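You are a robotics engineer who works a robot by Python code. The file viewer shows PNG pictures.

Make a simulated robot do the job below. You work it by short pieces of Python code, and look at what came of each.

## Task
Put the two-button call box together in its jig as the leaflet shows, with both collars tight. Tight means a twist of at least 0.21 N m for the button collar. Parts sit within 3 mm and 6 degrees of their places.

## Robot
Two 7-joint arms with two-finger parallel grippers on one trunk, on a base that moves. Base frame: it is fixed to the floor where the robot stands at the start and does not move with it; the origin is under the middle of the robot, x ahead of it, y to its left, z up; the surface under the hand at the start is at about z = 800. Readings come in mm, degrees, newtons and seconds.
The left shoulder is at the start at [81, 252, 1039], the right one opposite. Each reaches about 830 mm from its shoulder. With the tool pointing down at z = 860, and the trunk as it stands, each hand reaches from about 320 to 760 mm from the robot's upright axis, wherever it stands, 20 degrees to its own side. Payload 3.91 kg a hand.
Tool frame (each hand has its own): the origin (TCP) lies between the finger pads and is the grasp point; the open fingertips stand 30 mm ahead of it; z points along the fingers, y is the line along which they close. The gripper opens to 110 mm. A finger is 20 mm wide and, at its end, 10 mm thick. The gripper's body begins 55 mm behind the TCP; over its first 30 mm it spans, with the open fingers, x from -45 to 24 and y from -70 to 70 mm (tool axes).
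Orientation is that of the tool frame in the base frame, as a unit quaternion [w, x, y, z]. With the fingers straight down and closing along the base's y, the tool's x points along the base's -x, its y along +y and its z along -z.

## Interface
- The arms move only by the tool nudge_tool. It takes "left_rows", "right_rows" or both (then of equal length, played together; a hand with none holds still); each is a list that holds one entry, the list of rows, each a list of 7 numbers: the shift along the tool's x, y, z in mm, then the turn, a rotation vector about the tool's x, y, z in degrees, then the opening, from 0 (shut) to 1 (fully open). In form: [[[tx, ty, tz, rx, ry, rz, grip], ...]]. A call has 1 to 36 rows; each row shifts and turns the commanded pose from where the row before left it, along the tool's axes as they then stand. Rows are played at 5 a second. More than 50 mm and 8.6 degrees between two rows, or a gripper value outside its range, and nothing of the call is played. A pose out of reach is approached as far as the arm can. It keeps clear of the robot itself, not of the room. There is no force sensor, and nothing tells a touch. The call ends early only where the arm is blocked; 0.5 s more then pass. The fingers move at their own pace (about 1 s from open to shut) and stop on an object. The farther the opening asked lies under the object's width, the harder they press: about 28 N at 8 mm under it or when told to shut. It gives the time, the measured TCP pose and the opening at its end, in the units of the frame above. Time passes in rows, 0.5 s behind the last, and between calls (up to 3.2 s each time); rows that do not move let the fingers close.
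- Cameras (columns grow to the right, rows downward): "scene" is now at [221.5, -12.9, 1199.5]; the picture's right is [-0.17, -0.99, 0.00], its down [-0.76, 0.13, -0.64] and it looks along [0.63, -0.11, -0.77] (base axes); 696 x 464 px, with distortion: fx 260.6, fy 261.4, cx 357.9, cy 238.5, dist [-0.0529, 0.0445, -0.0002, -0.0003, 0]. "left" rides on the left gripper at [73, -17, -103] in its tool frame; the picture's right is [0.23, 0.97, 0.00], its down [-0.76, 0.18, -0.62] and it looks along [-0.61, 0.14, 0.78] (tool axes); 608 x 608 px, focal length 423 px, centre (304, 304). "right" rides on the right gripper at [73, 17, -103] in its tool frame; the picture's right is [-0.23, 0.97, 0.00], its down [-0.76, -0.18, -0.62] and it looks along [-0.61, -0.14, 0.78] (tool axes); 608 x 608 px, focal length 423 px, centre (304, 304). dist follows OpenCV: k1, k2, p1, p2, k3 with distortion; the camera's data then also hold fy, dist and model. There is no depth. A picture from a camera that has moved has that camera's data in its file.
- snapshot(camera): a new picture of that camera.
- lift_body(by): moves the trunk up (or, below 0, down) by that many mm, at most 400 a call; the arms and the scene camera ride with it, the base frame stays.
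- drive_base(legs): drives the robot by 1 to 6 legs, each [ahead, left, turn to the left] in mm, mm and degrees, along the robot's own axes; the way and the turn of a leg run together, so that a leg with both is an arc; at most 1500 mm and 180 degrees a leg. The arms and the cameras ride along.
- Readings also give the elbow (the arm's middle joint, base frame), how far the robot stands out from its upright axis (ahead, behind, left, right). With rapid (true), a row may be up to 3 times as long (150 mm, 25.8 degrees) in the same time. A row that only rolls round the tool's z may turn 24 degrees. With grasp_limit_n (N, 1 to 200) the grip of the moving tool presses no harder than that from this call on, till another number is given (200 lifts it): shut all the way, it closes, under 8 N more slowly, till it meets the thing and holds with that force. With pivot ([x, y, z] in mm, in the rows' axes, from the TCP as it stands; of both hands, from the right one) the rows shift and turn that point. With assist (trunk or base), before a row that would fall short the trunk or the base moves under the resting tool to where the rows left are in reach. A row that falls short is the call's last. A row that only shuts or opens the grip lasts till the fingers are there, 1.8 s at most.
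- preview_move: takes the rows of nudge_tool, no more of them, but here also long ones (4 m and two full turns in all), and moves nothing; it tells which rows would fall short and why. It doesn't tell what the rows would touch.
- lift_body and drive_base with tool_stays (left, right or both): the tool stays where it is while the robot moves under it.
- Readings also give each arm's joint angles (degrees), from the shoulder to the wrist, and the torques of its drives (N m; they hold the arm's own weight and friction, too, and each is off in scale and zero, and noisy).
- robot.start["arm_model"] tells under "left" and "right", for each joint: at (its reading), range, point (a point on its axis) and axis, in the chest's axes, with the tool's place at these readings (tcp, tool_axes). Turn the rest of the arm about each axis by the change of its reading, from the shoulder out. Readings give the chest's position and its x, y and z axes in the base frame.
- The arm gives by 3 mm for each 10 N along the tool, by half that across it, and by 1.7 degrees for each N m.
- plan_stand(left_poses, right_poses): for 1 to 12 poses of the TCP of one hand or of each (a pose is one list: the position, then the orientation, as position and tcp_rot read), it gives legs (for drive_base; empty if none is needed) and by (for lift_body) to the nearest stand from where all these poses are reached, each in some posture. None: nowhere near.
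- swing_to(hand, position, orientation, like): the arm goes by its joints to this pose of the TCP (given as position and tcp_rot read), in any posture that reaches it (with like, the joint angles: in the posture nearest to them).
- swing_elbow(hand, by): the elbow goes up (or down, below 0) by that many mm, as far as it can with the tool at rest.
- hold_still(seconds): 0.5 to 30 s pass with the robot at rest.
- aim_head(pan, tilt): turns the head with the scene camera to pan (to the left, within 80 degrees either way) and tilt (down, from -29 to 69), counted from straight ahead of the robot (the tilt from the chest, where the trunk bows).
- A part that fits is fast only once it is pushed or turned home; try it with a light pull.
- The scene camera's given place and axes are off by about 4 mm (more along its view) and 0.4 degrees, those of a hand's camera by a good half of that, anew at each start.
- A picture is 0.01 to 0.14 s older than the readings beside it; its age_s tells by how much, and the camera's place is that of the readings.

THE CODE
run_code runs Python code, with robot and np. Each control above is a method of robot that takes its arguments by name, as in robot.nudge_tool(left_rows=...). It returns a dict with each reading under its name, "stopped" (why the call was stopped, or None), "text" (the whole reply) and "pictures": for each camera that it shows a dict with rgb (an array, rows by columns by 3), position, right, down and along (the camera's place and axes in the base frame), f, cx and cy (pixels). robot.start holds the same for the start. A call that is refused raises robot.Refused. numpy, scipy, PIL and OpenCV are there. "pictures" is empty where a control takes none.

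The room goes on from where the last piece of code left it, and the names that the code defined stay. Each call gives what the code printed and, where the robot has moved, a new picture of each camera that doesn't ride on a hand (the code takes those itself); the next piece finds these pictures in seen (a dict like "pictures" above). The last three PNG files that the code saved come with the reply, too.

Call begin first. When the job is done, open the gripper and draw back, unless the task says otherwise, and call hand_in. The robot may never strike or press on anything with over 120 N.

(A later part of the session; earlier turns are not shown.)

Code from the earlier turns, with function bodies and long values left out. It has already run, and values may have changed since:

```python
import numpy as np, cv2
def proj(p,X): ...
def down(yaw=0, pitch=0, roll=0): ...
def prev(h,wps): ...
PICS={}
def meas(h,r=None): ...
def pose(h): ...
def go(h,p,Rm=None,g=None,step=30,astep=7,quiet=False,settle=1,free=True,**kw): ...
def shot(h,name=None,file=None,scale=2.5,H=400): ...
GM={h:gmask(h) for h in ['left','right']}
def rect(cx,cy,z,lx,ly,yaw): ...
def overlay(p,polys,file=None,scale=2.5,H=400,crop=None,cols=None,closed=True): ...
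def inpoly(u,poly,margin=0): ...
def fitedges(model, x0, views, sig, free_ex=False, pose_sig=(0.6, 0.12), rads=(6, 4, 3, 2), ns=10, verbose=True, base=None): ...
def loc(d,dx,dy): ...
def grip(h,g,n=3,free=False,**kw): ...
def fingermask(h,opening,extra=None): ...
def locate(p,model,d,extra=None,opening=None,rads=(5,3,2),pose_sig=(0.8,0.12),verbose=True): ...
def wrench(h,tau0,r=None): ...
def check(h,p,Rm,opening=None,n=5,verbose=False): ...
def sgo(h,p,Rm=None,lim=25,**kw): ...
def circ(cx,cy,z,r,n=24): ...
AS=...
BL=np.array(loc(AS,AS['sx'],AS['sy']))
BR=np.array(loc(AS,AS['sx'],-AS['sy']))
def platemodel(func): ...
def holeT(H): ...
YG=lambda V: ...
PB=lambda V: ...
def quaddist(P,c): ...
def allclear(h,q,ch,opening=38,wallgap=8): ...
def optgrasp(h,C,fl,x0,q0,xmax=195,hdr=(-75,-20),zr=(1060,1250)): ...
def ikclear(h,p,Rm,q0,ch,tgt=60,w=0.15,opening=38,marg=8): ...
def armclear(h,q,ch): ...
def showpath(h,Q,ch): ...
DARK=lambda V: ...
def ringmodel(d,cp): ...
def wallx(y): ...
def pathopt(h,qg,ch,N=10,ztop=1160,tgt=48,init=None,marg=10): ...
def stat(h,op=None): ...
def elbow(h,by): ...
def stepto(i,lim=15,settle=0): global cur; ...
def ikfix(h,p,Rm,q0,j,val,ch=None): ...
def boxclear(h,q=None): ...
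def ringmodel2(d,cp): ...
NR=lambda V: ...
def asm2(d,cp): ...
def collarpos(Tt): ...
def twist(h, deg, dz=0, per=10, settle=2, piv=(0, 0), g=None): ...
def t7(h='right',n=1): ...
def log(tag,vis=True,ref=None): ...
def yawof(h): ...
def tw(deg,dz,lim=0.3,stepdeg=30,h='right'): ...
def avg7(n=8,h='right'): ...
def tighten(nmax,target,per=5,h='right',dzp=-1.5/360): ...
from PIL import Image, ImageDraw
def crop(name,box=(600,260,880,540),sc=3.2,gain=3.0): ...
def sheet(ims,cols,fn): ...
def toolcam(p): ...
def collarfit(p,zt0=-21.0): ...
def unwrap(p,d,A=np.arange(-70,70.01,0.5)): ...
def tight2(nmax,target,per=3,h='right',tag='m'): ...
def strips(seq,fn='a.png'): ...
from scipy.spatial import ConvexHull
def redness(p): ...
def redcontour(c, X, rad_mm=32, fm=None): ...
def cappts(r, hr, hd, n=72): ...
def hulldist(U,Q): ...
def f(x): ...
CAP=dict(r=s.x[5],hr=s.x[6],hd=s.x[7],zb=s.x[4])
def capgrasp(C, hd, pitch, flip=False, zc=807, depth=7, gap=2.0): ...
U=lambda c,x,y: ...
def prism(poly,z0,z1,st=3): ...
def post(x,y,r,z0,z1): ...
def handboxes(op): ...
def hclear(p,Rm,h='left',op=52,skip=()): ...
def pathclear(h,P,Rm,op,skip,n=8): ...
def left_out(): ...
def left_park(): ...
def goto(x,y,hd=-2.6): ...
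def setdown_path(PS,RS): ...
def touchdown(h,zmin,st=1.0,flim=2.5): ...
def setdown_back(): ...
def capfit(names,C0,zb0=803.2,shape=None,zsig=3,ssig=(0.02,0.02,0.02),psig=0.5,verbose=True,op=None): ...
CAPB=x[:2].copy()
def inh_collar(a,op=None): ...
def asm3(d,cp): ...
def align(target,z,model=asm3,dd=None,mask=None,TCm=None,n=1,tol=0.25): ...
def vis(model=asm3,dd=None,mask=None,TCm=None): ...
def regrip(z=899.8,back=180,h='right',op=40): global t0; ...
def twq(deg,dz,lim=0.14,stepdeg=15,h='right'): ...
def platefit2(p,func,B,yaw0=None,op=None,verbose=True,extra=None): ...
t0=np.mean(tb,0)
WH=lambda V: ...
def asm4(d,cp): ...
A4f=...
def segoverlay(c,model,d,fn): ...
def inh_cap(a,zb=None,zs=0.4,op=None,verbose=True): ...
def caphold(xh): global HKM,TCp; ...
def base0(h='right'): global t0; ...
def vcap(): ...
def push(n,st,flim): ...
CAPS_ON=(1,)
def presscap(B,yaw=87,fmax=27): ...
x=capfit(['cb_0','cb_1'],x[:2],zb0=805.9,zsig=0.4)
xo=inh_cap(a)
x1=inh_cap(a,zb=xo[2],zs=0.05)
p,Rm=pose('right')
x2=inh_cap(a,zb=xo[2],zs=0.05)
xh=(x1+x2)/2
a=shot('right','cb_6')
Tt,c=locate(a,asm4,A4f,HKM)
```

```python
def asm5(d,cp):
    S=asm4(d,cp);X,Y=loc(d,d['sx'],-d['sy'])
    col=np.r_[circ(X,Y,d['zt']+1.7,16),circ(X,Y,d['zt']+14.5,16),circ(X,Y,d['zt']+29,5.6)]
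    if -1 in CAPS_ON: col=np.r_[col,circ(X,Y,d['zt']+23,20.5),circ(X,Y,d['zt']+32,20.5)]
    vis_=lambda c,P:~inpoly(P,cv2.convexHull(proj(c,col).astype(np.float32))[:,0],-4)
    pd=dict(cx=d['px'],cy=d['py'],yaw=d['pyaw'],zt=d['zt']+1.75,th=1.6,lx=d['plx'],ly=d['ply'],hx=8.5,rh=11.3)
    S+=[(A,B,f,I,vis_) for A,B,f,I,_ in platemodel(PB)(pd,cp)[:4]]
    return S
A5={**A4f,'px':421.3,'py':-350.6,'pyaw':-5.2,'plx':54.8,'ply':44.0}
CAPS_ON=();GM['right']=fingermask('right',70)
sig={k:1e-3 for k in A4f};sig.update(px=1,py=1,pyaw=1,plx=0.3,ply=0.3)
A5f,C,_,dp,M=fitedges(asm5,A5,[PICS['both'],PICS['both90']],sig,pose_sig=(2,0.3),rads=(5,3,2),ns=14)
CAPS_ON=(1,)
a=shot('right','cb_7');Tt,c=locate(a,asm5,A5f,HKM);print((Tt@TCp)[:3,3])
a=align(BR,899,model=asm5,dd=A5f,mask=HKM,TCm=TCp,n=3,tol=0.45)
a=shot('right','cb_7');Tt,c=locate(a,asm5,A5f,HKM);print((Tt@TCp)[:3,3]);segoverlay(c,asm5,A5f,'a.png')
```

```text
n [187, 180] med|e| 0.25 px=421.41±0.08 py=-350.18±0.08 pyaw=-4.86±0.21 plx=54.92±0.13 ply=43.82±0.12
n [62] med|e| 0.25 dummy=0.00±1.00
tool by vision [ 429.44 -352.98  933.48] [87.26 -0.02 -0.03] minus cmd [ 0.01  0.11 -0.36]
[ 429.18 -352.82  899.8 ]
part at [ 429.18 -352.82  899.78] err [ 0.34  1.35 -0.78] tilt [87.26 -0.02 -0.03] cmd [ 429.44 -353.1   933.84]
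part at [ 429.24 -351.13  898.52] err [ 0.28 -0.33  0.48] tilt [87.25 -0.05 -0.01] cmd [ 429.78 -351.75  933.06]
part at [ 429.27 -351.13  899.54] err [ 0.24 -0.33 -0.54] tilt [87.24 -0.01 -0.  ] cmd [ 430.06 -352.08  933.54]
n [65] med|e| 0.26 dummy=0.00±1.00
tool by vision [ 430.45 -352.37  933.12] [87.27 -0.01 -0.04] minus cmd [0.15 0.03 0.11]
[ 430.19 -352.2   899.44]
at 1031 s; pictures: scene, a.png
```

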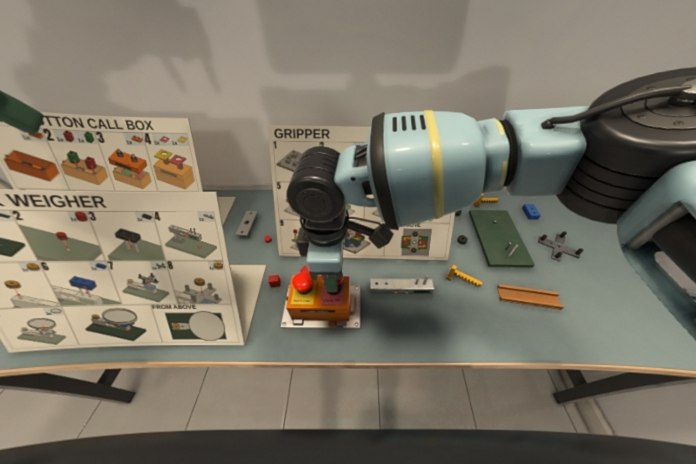

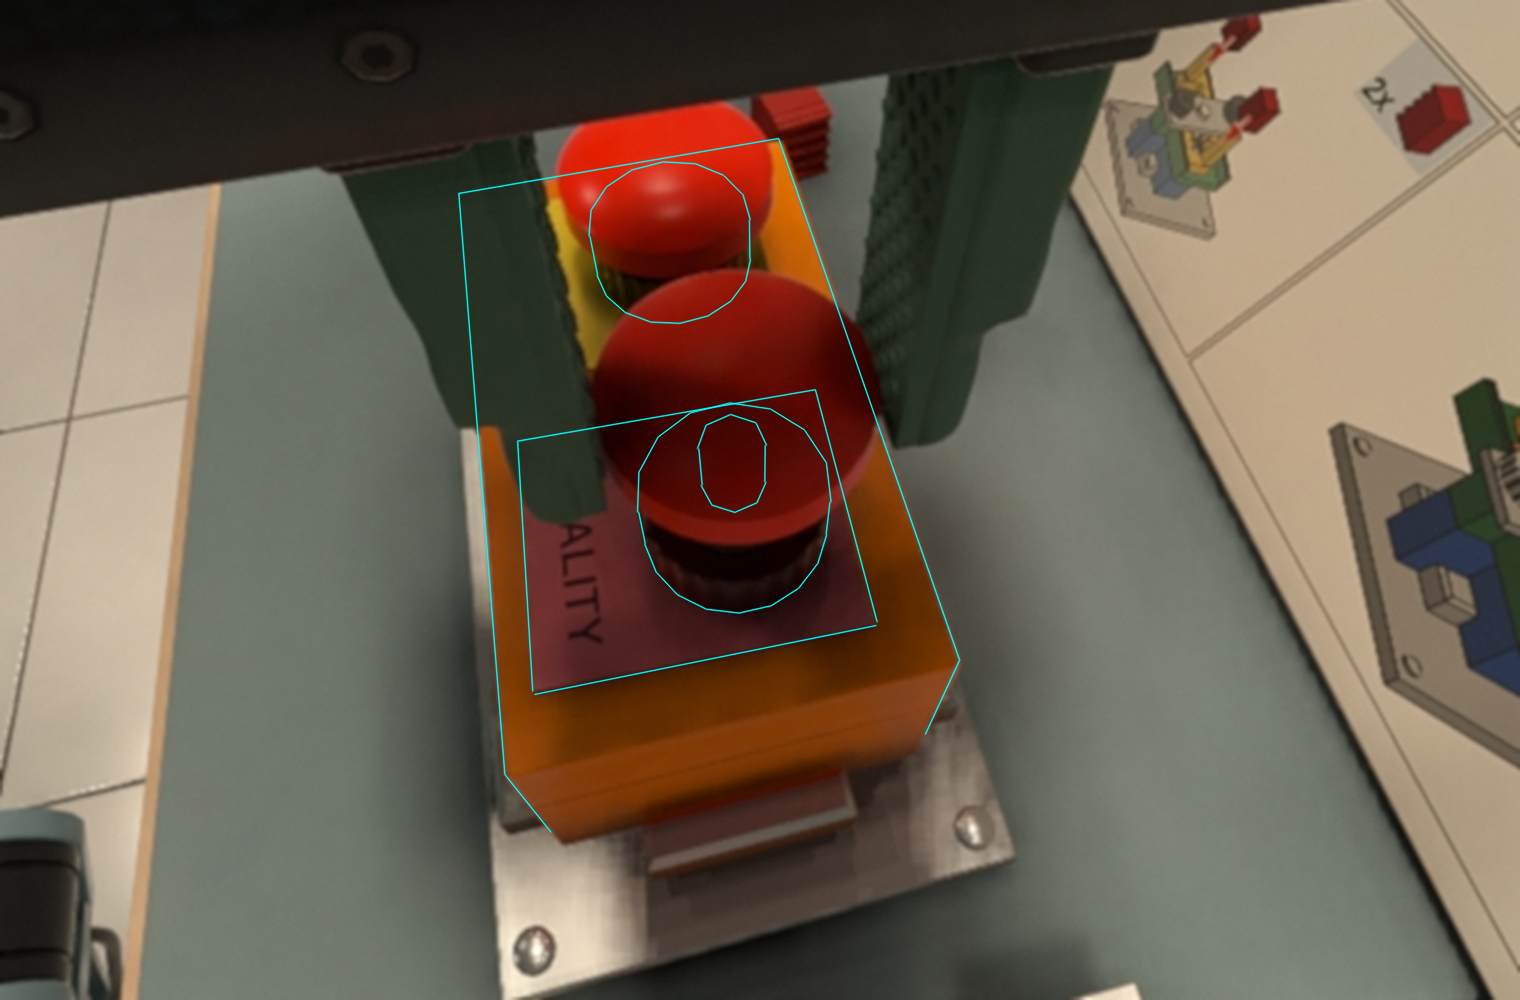

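```python
def vcap(): return vis(asm5,A5f,HKM,TCp)[0]
p,Rm=pose('right');go('right',[429.7,-351.75,932],Rm,free=False,settle=2);print(vcap())
base0()
push(13,1.4,4.5)
a=shot('right','cb_8','a.png')
```

```text
t=1031.5 right cmd=[ 429.7  -351.75  932.  ] [87.01 -0.01 -0.  ] dev=[1.4  0.15 0.6 ] [ 0.01 -0.16  0.24] open=38.8 q=[122, 4, -105, 92, 98, -75, -4] tau=[18.21, 1.44, 8.28, -0.9, 0.01, -0.05, 0.0]
[ 429.69 -350.76  898.1 ]
cmd [ 429.7 -351.7  930.6] mz 930.7 hub [ 429.84 -350.84  896.6 ] F [ 0.35  0.22 -0.78] open 38.8
cmd [ 429.7 -351.8  929.2] mz 929.2 hub [ 429.87 -350.84  894.92] F [-0.08  0.2  -0.45] open 38.8
cmd [ 429.7 -351.7  927.8] mz 927.7 hub [ 429.28 -350.72  893.22] F [ 0.03  0.15 -0.33] open 38.8
cmd [ 429.7 -351.8  926.4] mz 927.2 hub [ 429.41 -350.89  892.5 ] F [ 0.01  0.66 -1.41] open 38.8
cmd [ 429.7 -351.7  925. ] mz 926.8 hub [ 429.38 -351.08  892.16] F [-1.38  2.71 -5.4 ] open 38.8
at 1036 s; pictures: scene, a.png
```

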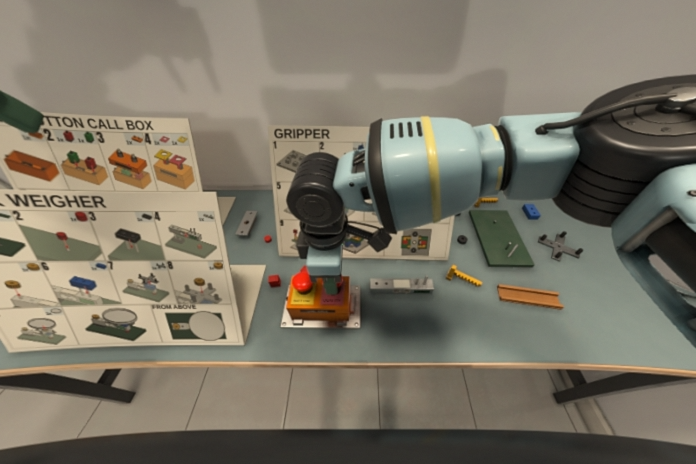

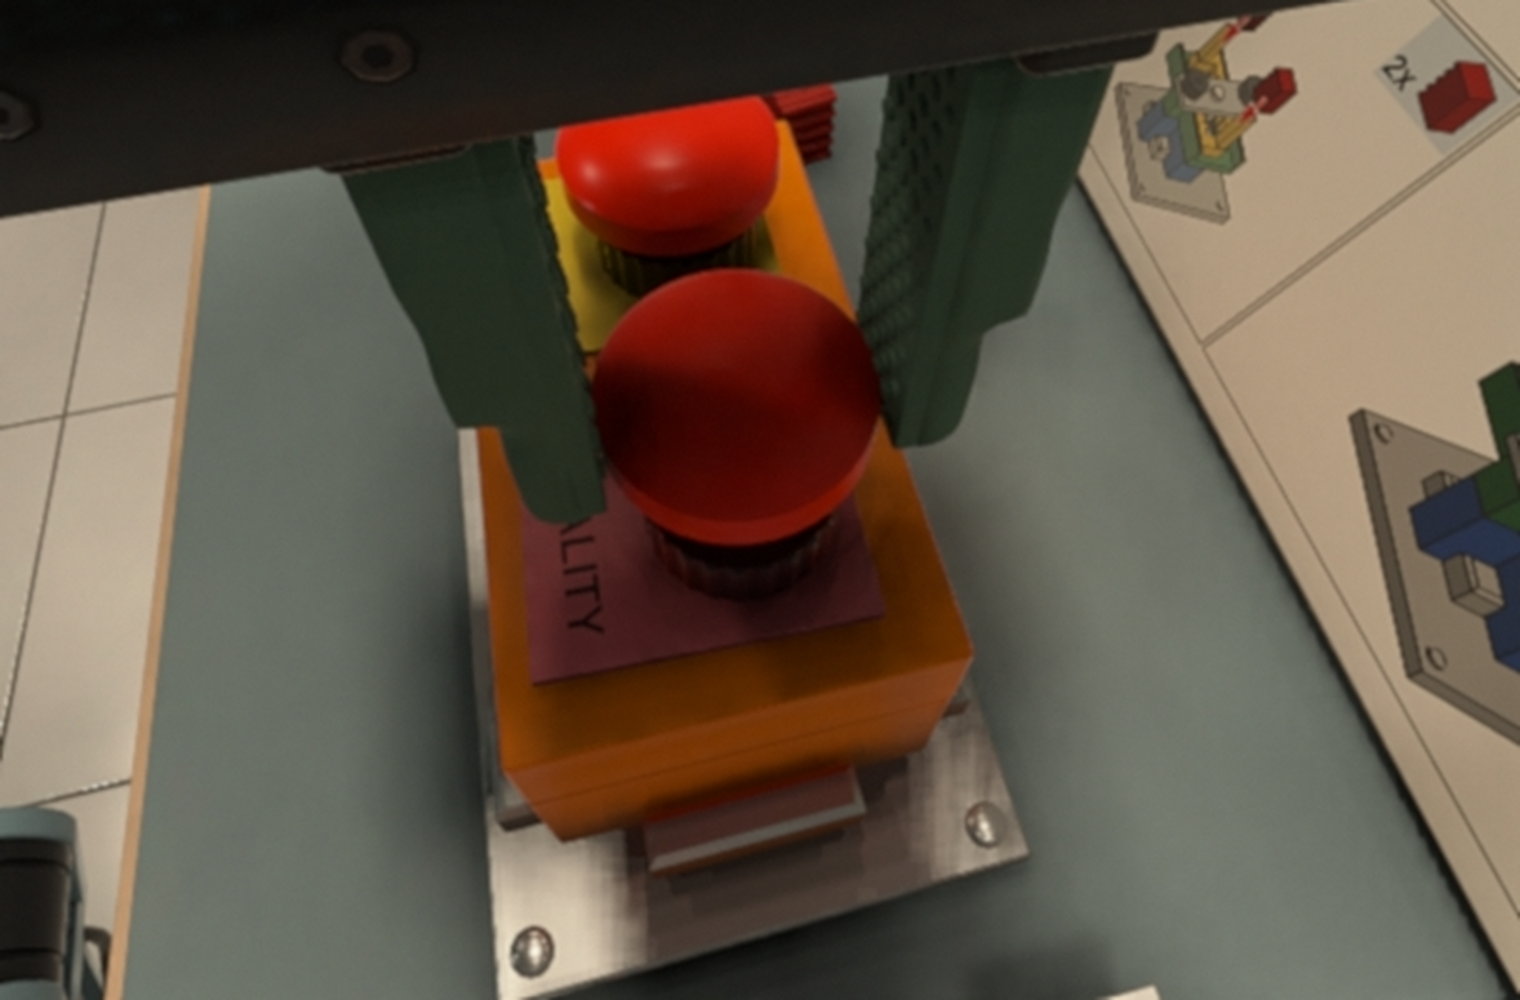

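```python
p,Rm=pose('right');go('right',p+[0.3,-1.0,0.8],Rm,free=False,settle=2);print(vcap(),wrench('right',t0))
push(10,1.4,4.5)
```

```text
t=1037.0 right cmd=[ 430.   -352.75  925.8 ] [87.01 -0.01 -0.  ] dev=[1.4  1.95 0.4 ] [-0.07 -0.08  0.24] open=38.8 q=[122, 4, -106, 92, 97, -75, -4] tau=[17.8, 1.26, 8.41, -0.2, -0.07, 0.19, 0.04]
[ 429.41 -351.34  891.76] [-0.07  0.94 -0.56]
cmd [ 430.  -352.7  924.4] mz 923.9 hub [ 429.39 -351.43  890.15] F [ 0.19  0.44 -1.39] open 38.8
cmd [ 430.  -352.7  923. ] mz 922.9 hub [ 429.43 -351.42  888.97] F [-0.05  0.21 -0.34] open 38.8
cmd [ 430.  -352.7  921.6] mz 923.0 hub [ 429.44 -351.42  888.  ] F [-0.07  0.27 -0.16] open 38.8
cmd [ 430.  -352.7  920.2] mz 920.6 hub [ 429.59 -351.42  886.44] F [ 0.67  0.42 -0.92] open 38.8
cmd [ 430.  -352.7  918.8] mz 919.8 hub [ 429.64 -351.58  885.06] F [ 0.35  0.42 -0.89] open 38.8
cmd [ 430.  -352.7  917.4] mz 917.3 hub [ 429.72 -351.57  882.84] F [ 0.03  0.41 -0.32] open 38.8
cmd [ 430.  -352.7  916. ] mz 916.1 hub [ 429.64 -351.54  881.83] F [ 0.28  0.23 -0.56] open 38.8
cmd [ 430.  -352.7  914.6] mz 916.1 hub [ 429.65 -351.5   881.75] F [-0.31  0.3  -1.97] open 38.8
cmd [ 430.  -352.7  913.2] mz 916.1 hub [ 429.66 -351.52  881.66] F [-0.01  0.48 -4.96] open 38.8
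at 1042 s; pictures: scene
```

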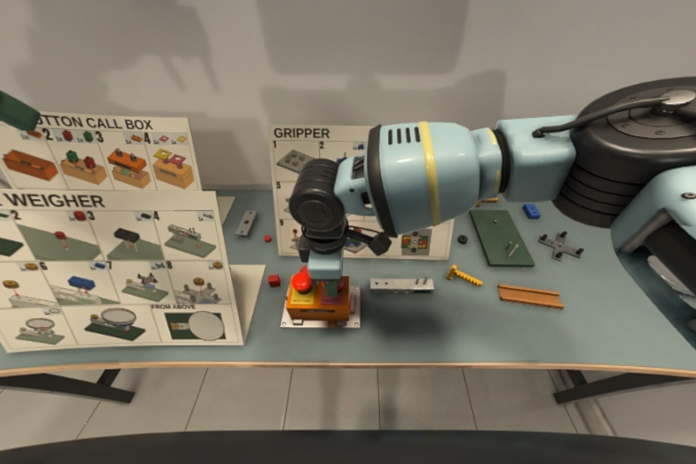

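```python
push(7,1.0,15.5)
p,Rm=pose('right')
go('right',[p[0],p[1],914.5],Rm,free=False,step=2.5,settle=2);print(wrench('right',t0),vcap())
b0=shot('right','pl2')
for z in (916,917.5,919):
    go('right',[p[0],p[1],z],Rm,free=False,quiet=True,settle=2);print(z,'mz',meas('right')[0][2],wrench('right',t0),vcap())
b1=shot('right','pl3')
for z in (917,915.5,914):
    go('right',[p[0],p[1],z],Rm,free=False,quiet=True,settle=2);print(z,'mz',meas('right')[0][2],wrench('right',t0),vcap())
ims=[Image.fromarray(q['rgb'][:400]).rotate(180).resize((912,600),Image.LANCZOS) for q in (b0,b1)];sheet(ims,2,'a.png')
```

```text
cmd [ 430.  -352.7  912.2] mz 916.1 hub [ 429.65 -351.47  881.73] F [ 0.08  0.88 -6.91] open 38.8
cmd [ 430.  -352.7  911.2] mz 916.1 hub [ 429.66 -351.48  881.64] F [  0.61  -0.33 -11.69] open 38.8
cmd [ 430.  -352.7  910.2] mz 916.0 hub [ 429.63 -351.42  881.53] F [  0.84   2.11 -13.42] open 38.8
cmd [ 430.  -352.8  909.2] mz 916.0 hub [ 429.64 -351.44  881.5 ] F [  0.75   2.12 -13.62] open 38.8
cmd [ 430.  -352.8  908.2] mz 916.0 hub [ 429.66 -351.44  881.45] F [  0.84   2.24 -15.55] open 38.8
t=1045.3 right cmd=[ 430.   -352.75  914.5 ] [87.01 -0.01 -0.  ] dev=[-0.3  -0.35  1.7 ] [ 0.01 -0.16  0.24] open=38.8 q=[122, 4, -107, 92, 97, -74, -4] tau=[16.82, 1.98, 6.82, -0.46, -0.04, -0.34, 0.0]
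[-0.36 -1.82 -2.96] [ 429.55 -351.57  881.92]
916 mz 916.7 [ 0.03 -0.61  0.03] [ 429.51 -351.58  881.93]
917.5 mz 917.0 [ 0.01 -0.42  2.12] [ 429.54 -351.55  882.05]
919 mz 919.3 [-0.24 -0.27  2.61] [ 429.53 -351.61  882.3 ]
917 mz 916.3 [-0.76 -0.02  2.12] [ 429.55 -351.34  881.98]
915.5 mz 916.7 [-0.25 -0.12  0.43] [ 429.52 -351.52  881.85]
914 mz 916.7 [-0.07  0.38 -4.48] [ 429.54 -351.53  881.75]
at 1050 s; pictures: scene, a.png
```

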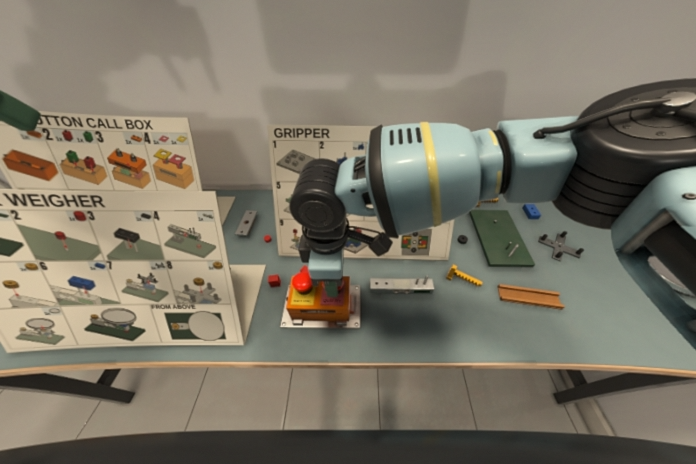

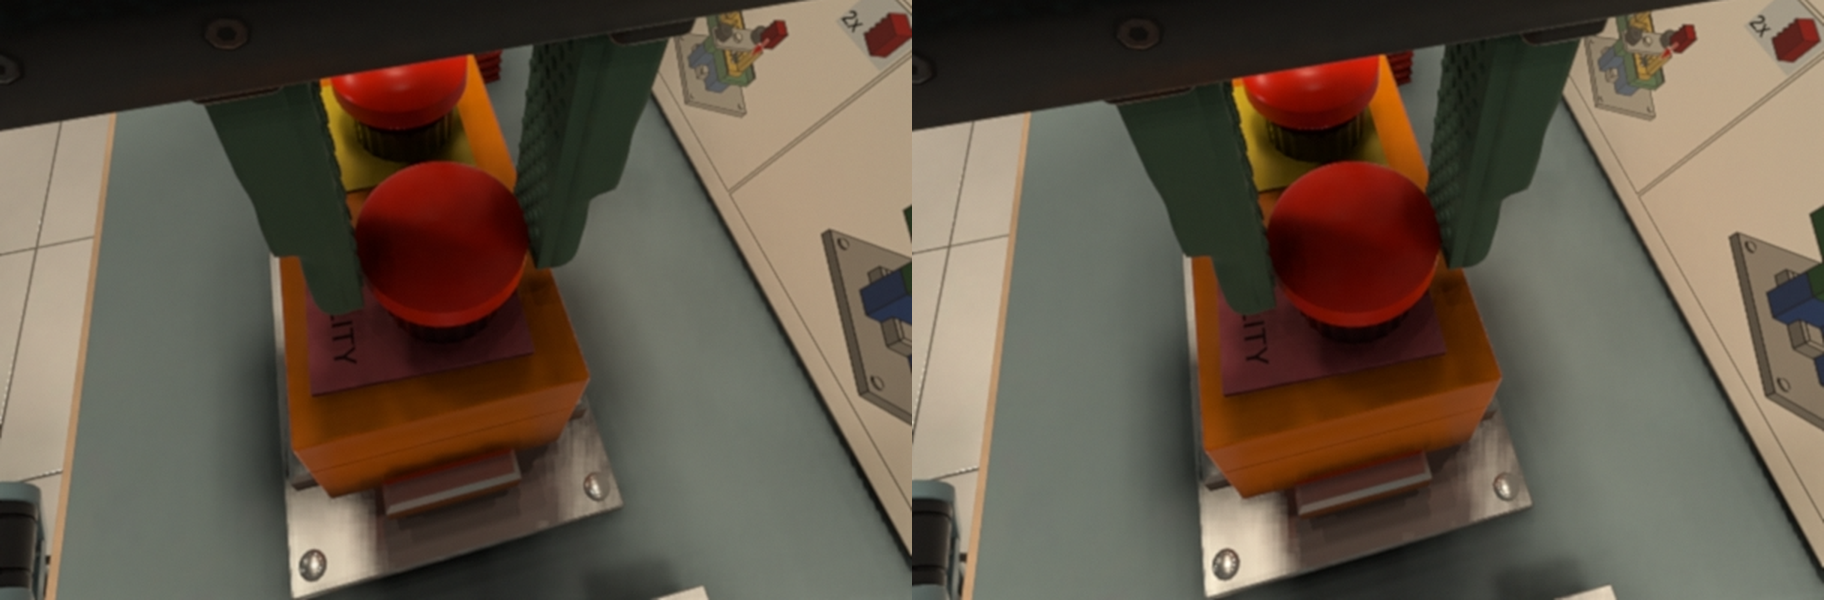

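```python
p,Rm=pose('right');go('right',[p[0],p[1],915.8],Rm,free=False,quiet=True,settle=1)
grip('right',52/110,n=4)
p,Rm=pose('right');go('right',p+[0,0,40],Rm,step=10,settle=2)
CAPS_ON=(1,-1)
a=shot('right','cap2on','a.png')
_m4,_d4=asm4,A4f
def presscap(B,yaw=87,fmax=27):
    grip('right',0.0,n=5)
    go('right',[B[0],B[1],938],down(yaw),step=6,settle=2)
    base0()
    def tz():
        a=shot('right');Tt,c=locate(a,asm5,A5f,None,verbose=False);return Tt[:3,3]
    d=np.r_[B,0]-tz();d[2]=0;d=np.clip(d,-1.5,1.5);p,Rm=pose('right');go('right',p+d,Rm,free=False,quiet=True,settle=2)
    for i in range(22):
        p,Rm=pose('right');go('right',p-[0,0,1.3],Rm,free=False,quiet=True,settle=1);F=wrench('right',t0)
        print('cmd',pose('right')[0].round(1),'mz',meas('right')[0][2],'tool',tz().round(2),'F',F)
        if -F[2]>fmax: break
    for i in range(4):
        p,Rm=pose('right');go('right',p+[0,0,3.0],Rm,free=False,quiet=True,settle=1);print('back',pose('right')[0][2].round(1),'tool',tz().round(2),'F',wrench('right',t0))
    p,Rm=pose('right');go('right',[p[0],p[1],960],Rm,step=8,settle=1)
presscap(BR)
```

```text
t=1051.2 right cmd=[ 430.   -352.75  915.8 ] [87.01 -0.01 -0.  ] dev=[-1.3   0.25  0.9 ] [ 0.01 -0.16  0.16] open=51.5 q=[122, 4, -107, 92, 97, -74, -4] tau=[18.45, 0.71, 8.2, -0.56, -0.11, 0.01, 0.08]
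t=1052.5 right cmd=[ 430.04 -352.72  955.82] [87.01 -0.01 -0.  ] dev=[ 0.96 -0.08  0.38] [-0.08 -0.08  0.07] open=51.5 q=[126, 5, -104, 92, 101, -76, -5] tau=[17.78, 1.18, 8.43, -1.34, -0.08, -0.03, 0.03]
t=1054.9 right cmd=[ 430.04 -352.72  955.82] [87.01 -0.01 -0.  ] dev=[ 0.06 -0.08  0.08] [-0.08 -0.08  0.07] open=0.1 q=[126, 5, -104, 92, 100, -76, -5] tau=[18.19, 1.45, 8.03, -0.87, -0.05, -0.01, 0.03]
t=1056.0 right cmd=[ 429.55 -351.44  938.  ] [87.01  0.01 -0.  ] dev=[ 0.45 -0.26  1.1 ] [-0.09 -0.07  0.08] open=0.1 q=[124, 4, -105, 92, 99, -75, -4] tau=[18.14, 0.87, 8.11, -0.84, -0.04, -0.04, 0.07]
cmd [ 429.  -352.1  936.7] mz 937.3 tool [ 430.11 -351.8   937.  ] F [-0.04  0.27 -0.66]
cmd [ 429.  -352.1  935.4] mz 935.6 tool [ 429.38 -351.63  935.51] F [-0.02  0.23 -0.96]
cmd [ 429.  -352.1  934.1] mz 934.2 tool [ 429.41 -351.68  934.39] F [-0.14  0.05 -0.11]
cmd [ 429.  -352.1  932.8] mz 933.1 tool [ 428.71 -351.59  932.99] F [-0.38 -0.34  0.11]
cmd [ 429.  -352.1  931.5] mz 932.9 tool [ 428.77 -351.58  931.89] F [-0.02  0.25 -0.69]
cmd [ 429.  -352.1  930.2] mz 930.8 tool [ 428.66 -351.61  929.97] F [-0.06  0.03 -0.44]
cmd [ 429.  -352.1  928.9] mz 930.7 tool [ 428.68 -351.56  929.86] F [-0.39  0.21 -2.41]
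cmd [ 429.  -352.1  927.6] mz 930.7 tool [ 428.68 -351.59  929.8 ] F [-0.    0.58 -4.69]
cmd [ 429.  -352.1  926.3] mz 930.6 tool [ 428.7  -351.54  929.66] F [ 1.01  1.72 -9.85]
cmd [ 429.  -352.1  925. ] mz 930.6 tool [ 428.66 -351.53  929.6 ] F [  0.79   1.8  -11.63]
cmd [ 429.  -352.1  923.7] mz 930.6 tool [ 428.65 -351.54  929.54] F [  1.03   3.86 -13.79]
cmd [ 429.  -352.1  922.4] mz 930.6 tool [ 428.69 -351.49  929.47] F [  2.99   2.88 -17.52]
cmd [ 429.  -352.1  921.1] mz 930.5 tool [ 428.65 -351.44  929.35] F [  1.79   3.91 -21.01]
cmd [ 429.  -352.1  919.8] mz 930.5 tool [ 428.73 -351.46  929.25] F [  3.28   3.54 -21.84]
cmd [ 429.  -352.1  918.5] mz 930.5 tool [ 428.71 -351.44  929.15] F [  2.15   3.99 -23.96]
cmd [ 429.  -352.1  917.2] mz 930.5 tool [ 428.71 -351.39  929.05] F [  2.1    4.31 -27.7 ]
back 920.2 tool [ 428.72 -351.46  929.25] F [  2.55   3.25 -20.4 ]
back 923.2 tool [ 428.72 -351.52  929.45] F [  2.12   2.76 -15.61]
back 926.2 tool [ 428.74 -351.6   929.67] F [ 0.76 -0.44 -6.64]
back 929.2 tool [ 428.76 -351.6   929.8 ] F [-0.05 -0.03 -2.34]
t=1070.9 right cmd=[ 428.92 -352.08  960.09] [87.02  0.01 -0.01] dev=[-0.12 -0.42  2.51] [-0.02 -0.15  0.22] open=0.1 q=[126, 5, -103, 93, 100, -77, -4] tau=[18.32, 1.79, 8.34, -1.24, -0.03, -0.04, 0.01]
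at 1071 s; pictures: scene, a.png
```

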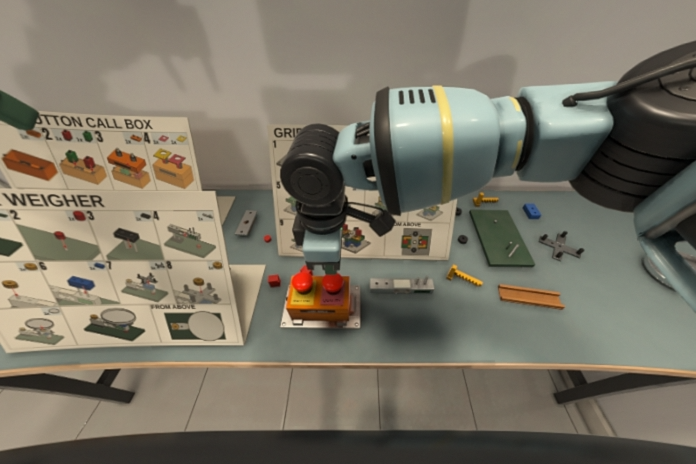

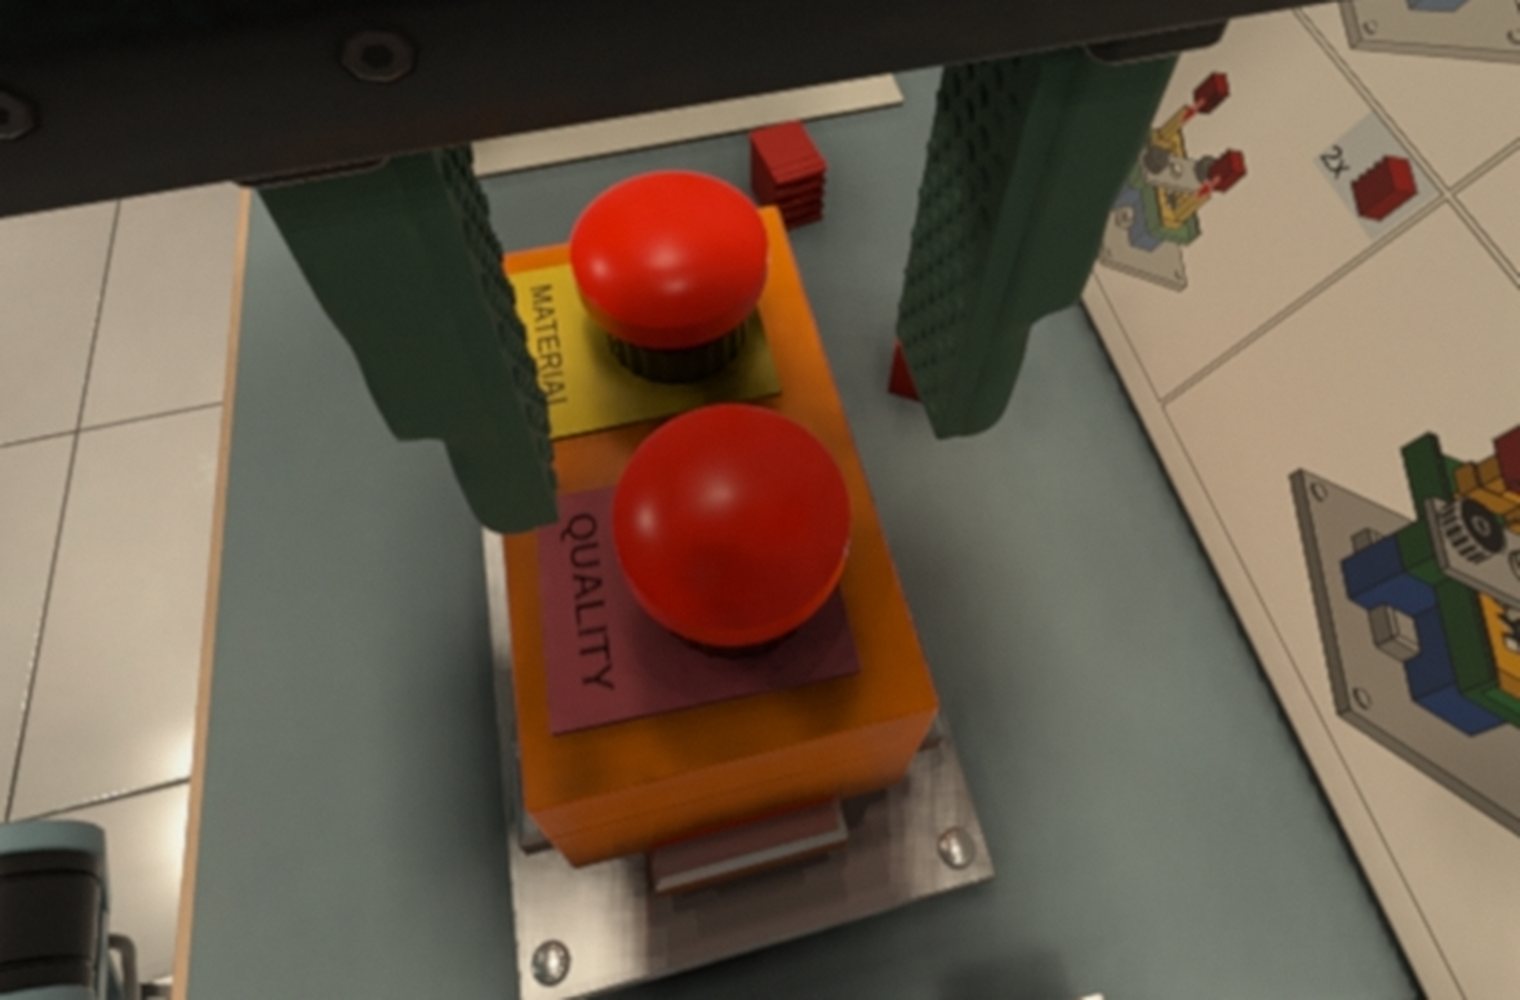

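```python
sgo('right',[425,-335,975],down(-2.6),g=1.0,settle=2)
a=shot('right','fin0','a.png');platefit2(a,YG,BL,extra=None);platefit2(a,PB,BR,-5)
P,Rm=np.array([385,-335,955]),down(-2.6,30)
r=prev('right',[(P,Rm),(np.array([365,-335,915]),down(-2.6,35))]);print(check('right',[365,-335,915],down(-2.6,35)))
sgo('right',P,Rm,settle=1);print(boxclear('right'))
if 'every row' in r['text']: sgo('right',[365,-335,915],down(-2.6,35),settle=2);print(boxclear('right'))
a=shot('right','fin1','b.png')
```

```text
t=1074.2 right cmd=[ 425.06 -335.07  974.94] [-2.6  -0.01 -0.  ] dev=[ 1.24 -1.83 -1.24] [-0.11  0.11 -0.15] open=109.9 q=[132, 1, -108, 90, 108, -73, 84] tau=[18.34, 2.54, 7.95, -1.86, -0.04, -0.05, -0.01]
   min clear ('cw', 92, 'finger') now ('cw', 91, 'finger')
plate yaw vs box -0.24 zt 867.2 hole off [-0.16  0.21] tool [ 424.5  -335.58  975.88]
plate yaw vs box -2.23 zt 867.56 hole off [0.12 0.21] tool [ 424.5  -335.58  975.88]
every row is in reach
(('cw', 92, 'finger'), np.float64(0.002909569635794717), array([ 136.36,  -11.21, -120.35,  116.87,   64.92,  -72.46,  135.71]))
t=1075.7 right cmd=[ 384.95 -335.06  955.  ] [-2.6 30.   0. ] dev=[-1.15 -1.14  1.1 ] [ 0.13  0.09 -0.1 ] open=109.9 q=[143, -7, -117, 114, 77, -66, 125] tau=[14.14, 4.05, 6.23, -2.68, -0.37, -0.29, 0.01]
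   min clear ('cw', 92, 'finger') now ('cw', 95, 'finger')
(32, 'finger')
t=1076.7 right cmd=[ 364.96 -335.02  914.97] [-2.59 35.   -0.  ] dev=[-1.26 -0.18  0.23] [-0.07  0.19 -0.19] open=109.9 q=[136, -12, -120, 117, 65, -72, 136] tau=[14.49, 4.28, 6.18, -0.82, -0.35, -0.32, 0.03]
   min clear ('cw', 95, 'finger') now ('cw', 96, 'finger')
(26, 'finger')
at 1077 s; pictures: scene, a.png, b.png
```

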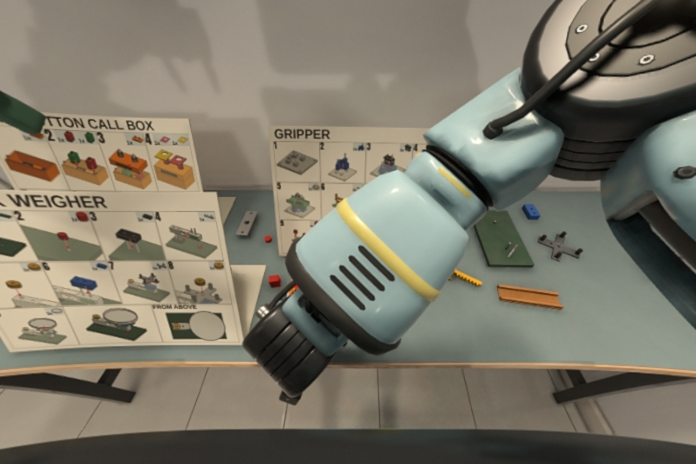

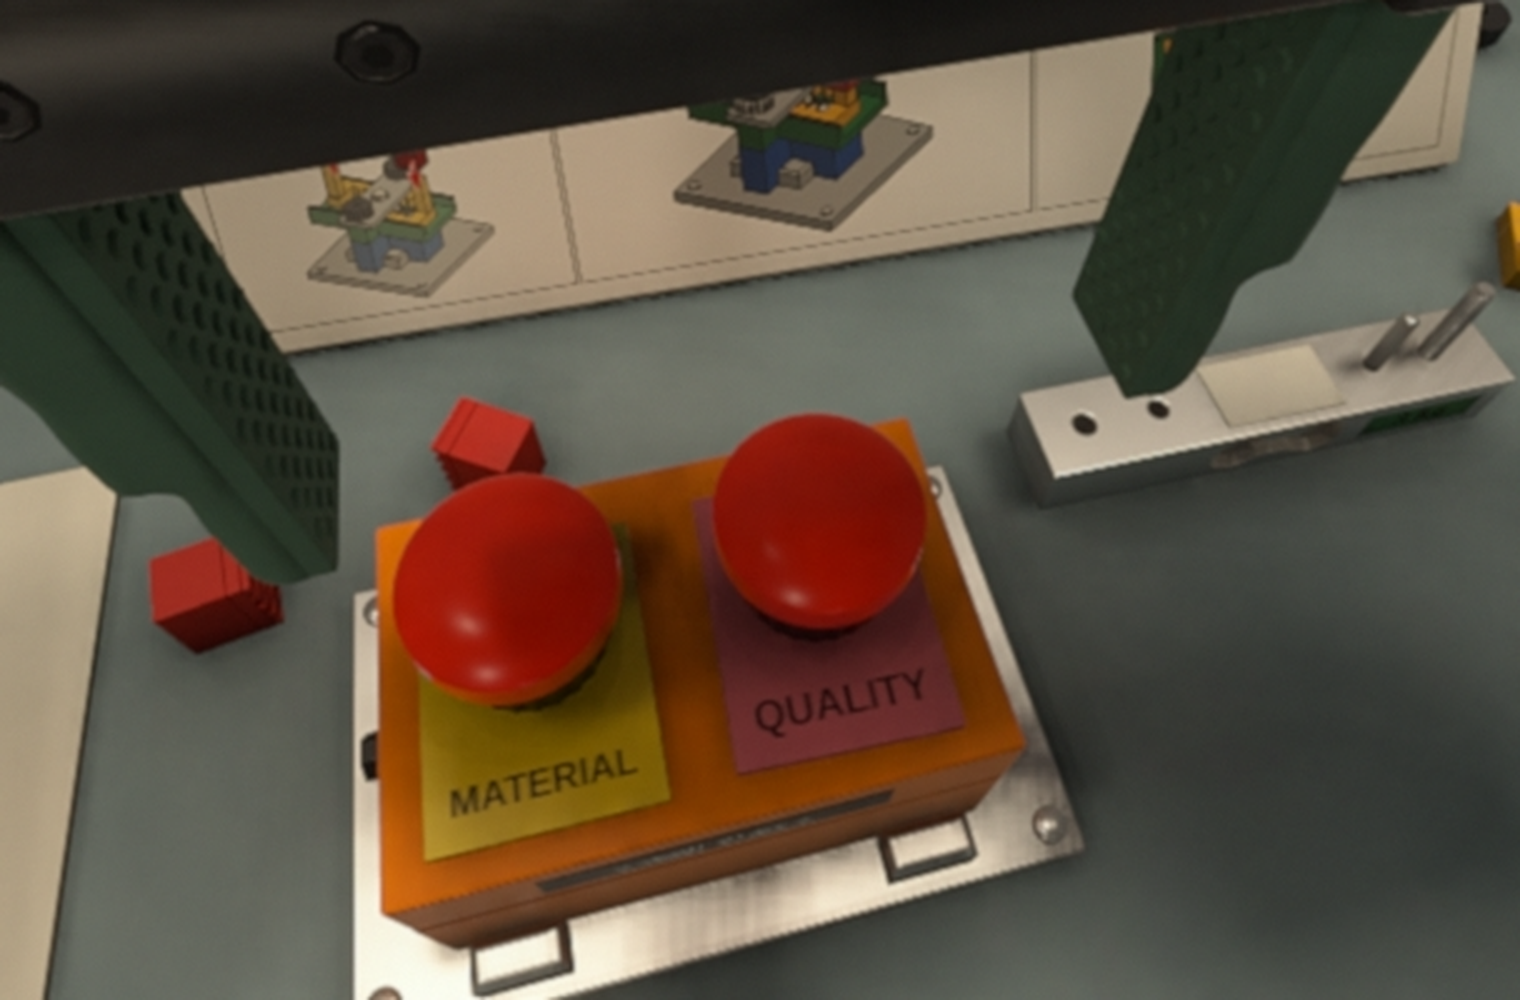

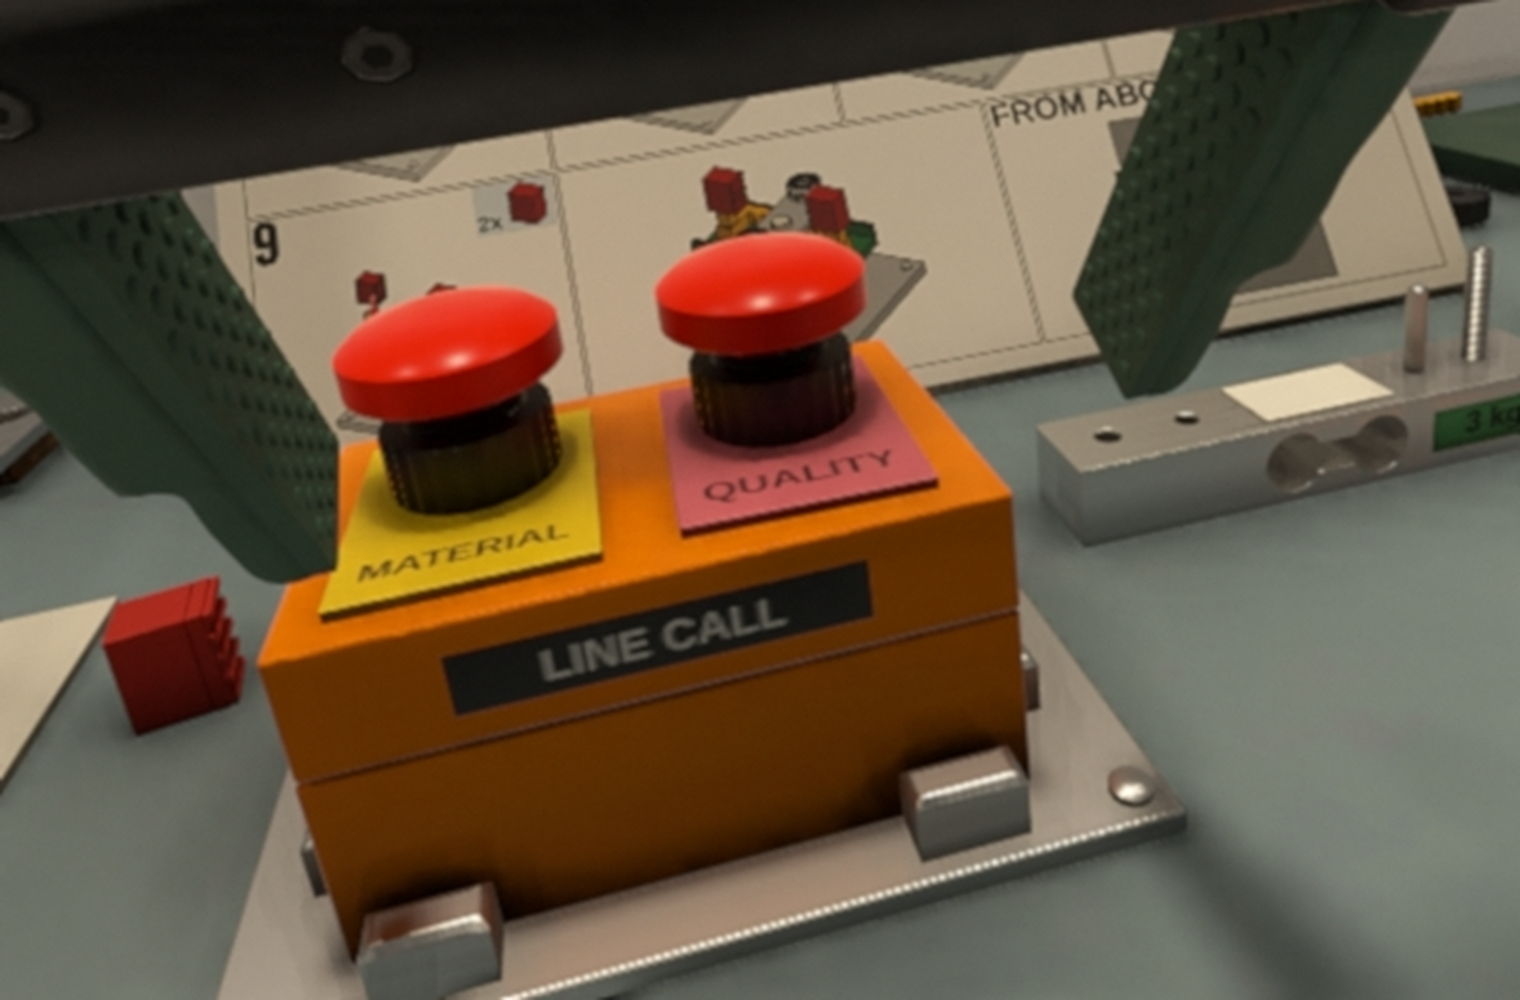

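```python
Tt,c=locate(a,asm5,A5f,None)
def caphull(c,B,zb):
    U=proj(c,cappts(CAP['r'],CAP['hr']+0.6,CAP['hd']-1.5)+[*B,zb]);X=cappts(CAP['r'],CAP['hr']+0.6,CAP['hd']-1.5)+[*B,zb];return X[ConvexHull(U).vertices]
overlay(c,[caphull(c,BL,887.3),caphull(c,BR,887.3),rect(AS['cx'],AS['cy'],804.5,AS['bx']-1,AS['by']-1,AS['yaw'])],'a.png')
sgo('right',[365,-340,975],down(-2.6,30))
sgo('right',[400,-420,1080],down(-2.6,10))
sgo('right',[390,-600,1200],down(-2.6,25))
sgo('right',[405,-700,1230],down(-2.6,30))
grip('left',1.0,n=4)
s=shot('scene','final','b.png')
```

```text
n [115] med|e| 0.29 dummy=0.00±1.00
tool by vision [ 363.18 -335.35  915.5 ] [-2.56 34.96 -0.22] minus cmd [-1.78 -0.33  0.53]
t=1077.9 right cmd=[ 365.03 -340.05  975.  ] [-2.6 30.   0. ] dev=[ 0.27 -0.85  0.4 ] [ 0.01 -0.01 -0.12] open=109.9 q=[141, -4, -112, 118, 76, -72, 125] tau=[14.1, 3.53, 6.24, -2.13, -0.53, -0.28, 0.11]
   min clear ('cw', 97, 'finger') now ('cw', 109, 'finger')
t=1079.4 right cmd=[ 400.08 -419.95 1079.98] [-2.59  9.99 -0.  ] dev=[ 0.72  0.35 -1.08] [-0.02  0.12  0.29] open=109.9 q=[145, 17, -103, 111, 106, -77, 89] tau=[16.22, 1.4, 7.06, -2.91, -0.29, -0.03, 0.08]
   min clear ('cw', 124, 'finger') now ('cw', 188, 'finger')
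t=1081.6 right cmd=[ 390.04 -600.07 1200.01] [-2.61 25.    0.01] dev=[-0.14 -1.23  0.49] [-0.16 -0.07  0.11] open=109.9 q=[154, 51, -92, 124, 103, -93, 74] tau=[12.29, -3.67, 6.1, -3.56, -0.46, 0.04, 0.09]
   min clear ('cw', 226, 'finger') now ('gl', 297, 'finger')
t=1083.0 right cmd=[ 405.15 -700.02 1230.06] [-2.6  29.98  0.01] dev=[ 1.25 -0.18  1.14] [ 0.01 -0.03 -0.13] open=109.9 q=[152, 64, -87, 120, 98, -97, 57] tau=[11.26, -5.52, 6.6, -2.6, -0.53, 0.22, 0.11]
   min clear ('gl', 292, 'finger') now ('gl', 291, 'finger')
t=1084.4 left cmd=[ 402.3  -74.8 1236.2] [-3.05 25.18 -0.02] dev=[1.3 0.3 0.1] [ 0.02 -0.   -0.11] open=109.7 q=[135, 66, -64, 120, -80, 110, -125] tau=[9.07, -2.2, 8.22, -6.27, -0.49, -0.22, 0.13]
at 1084 s; pictures: scene, a.png, b.png
```

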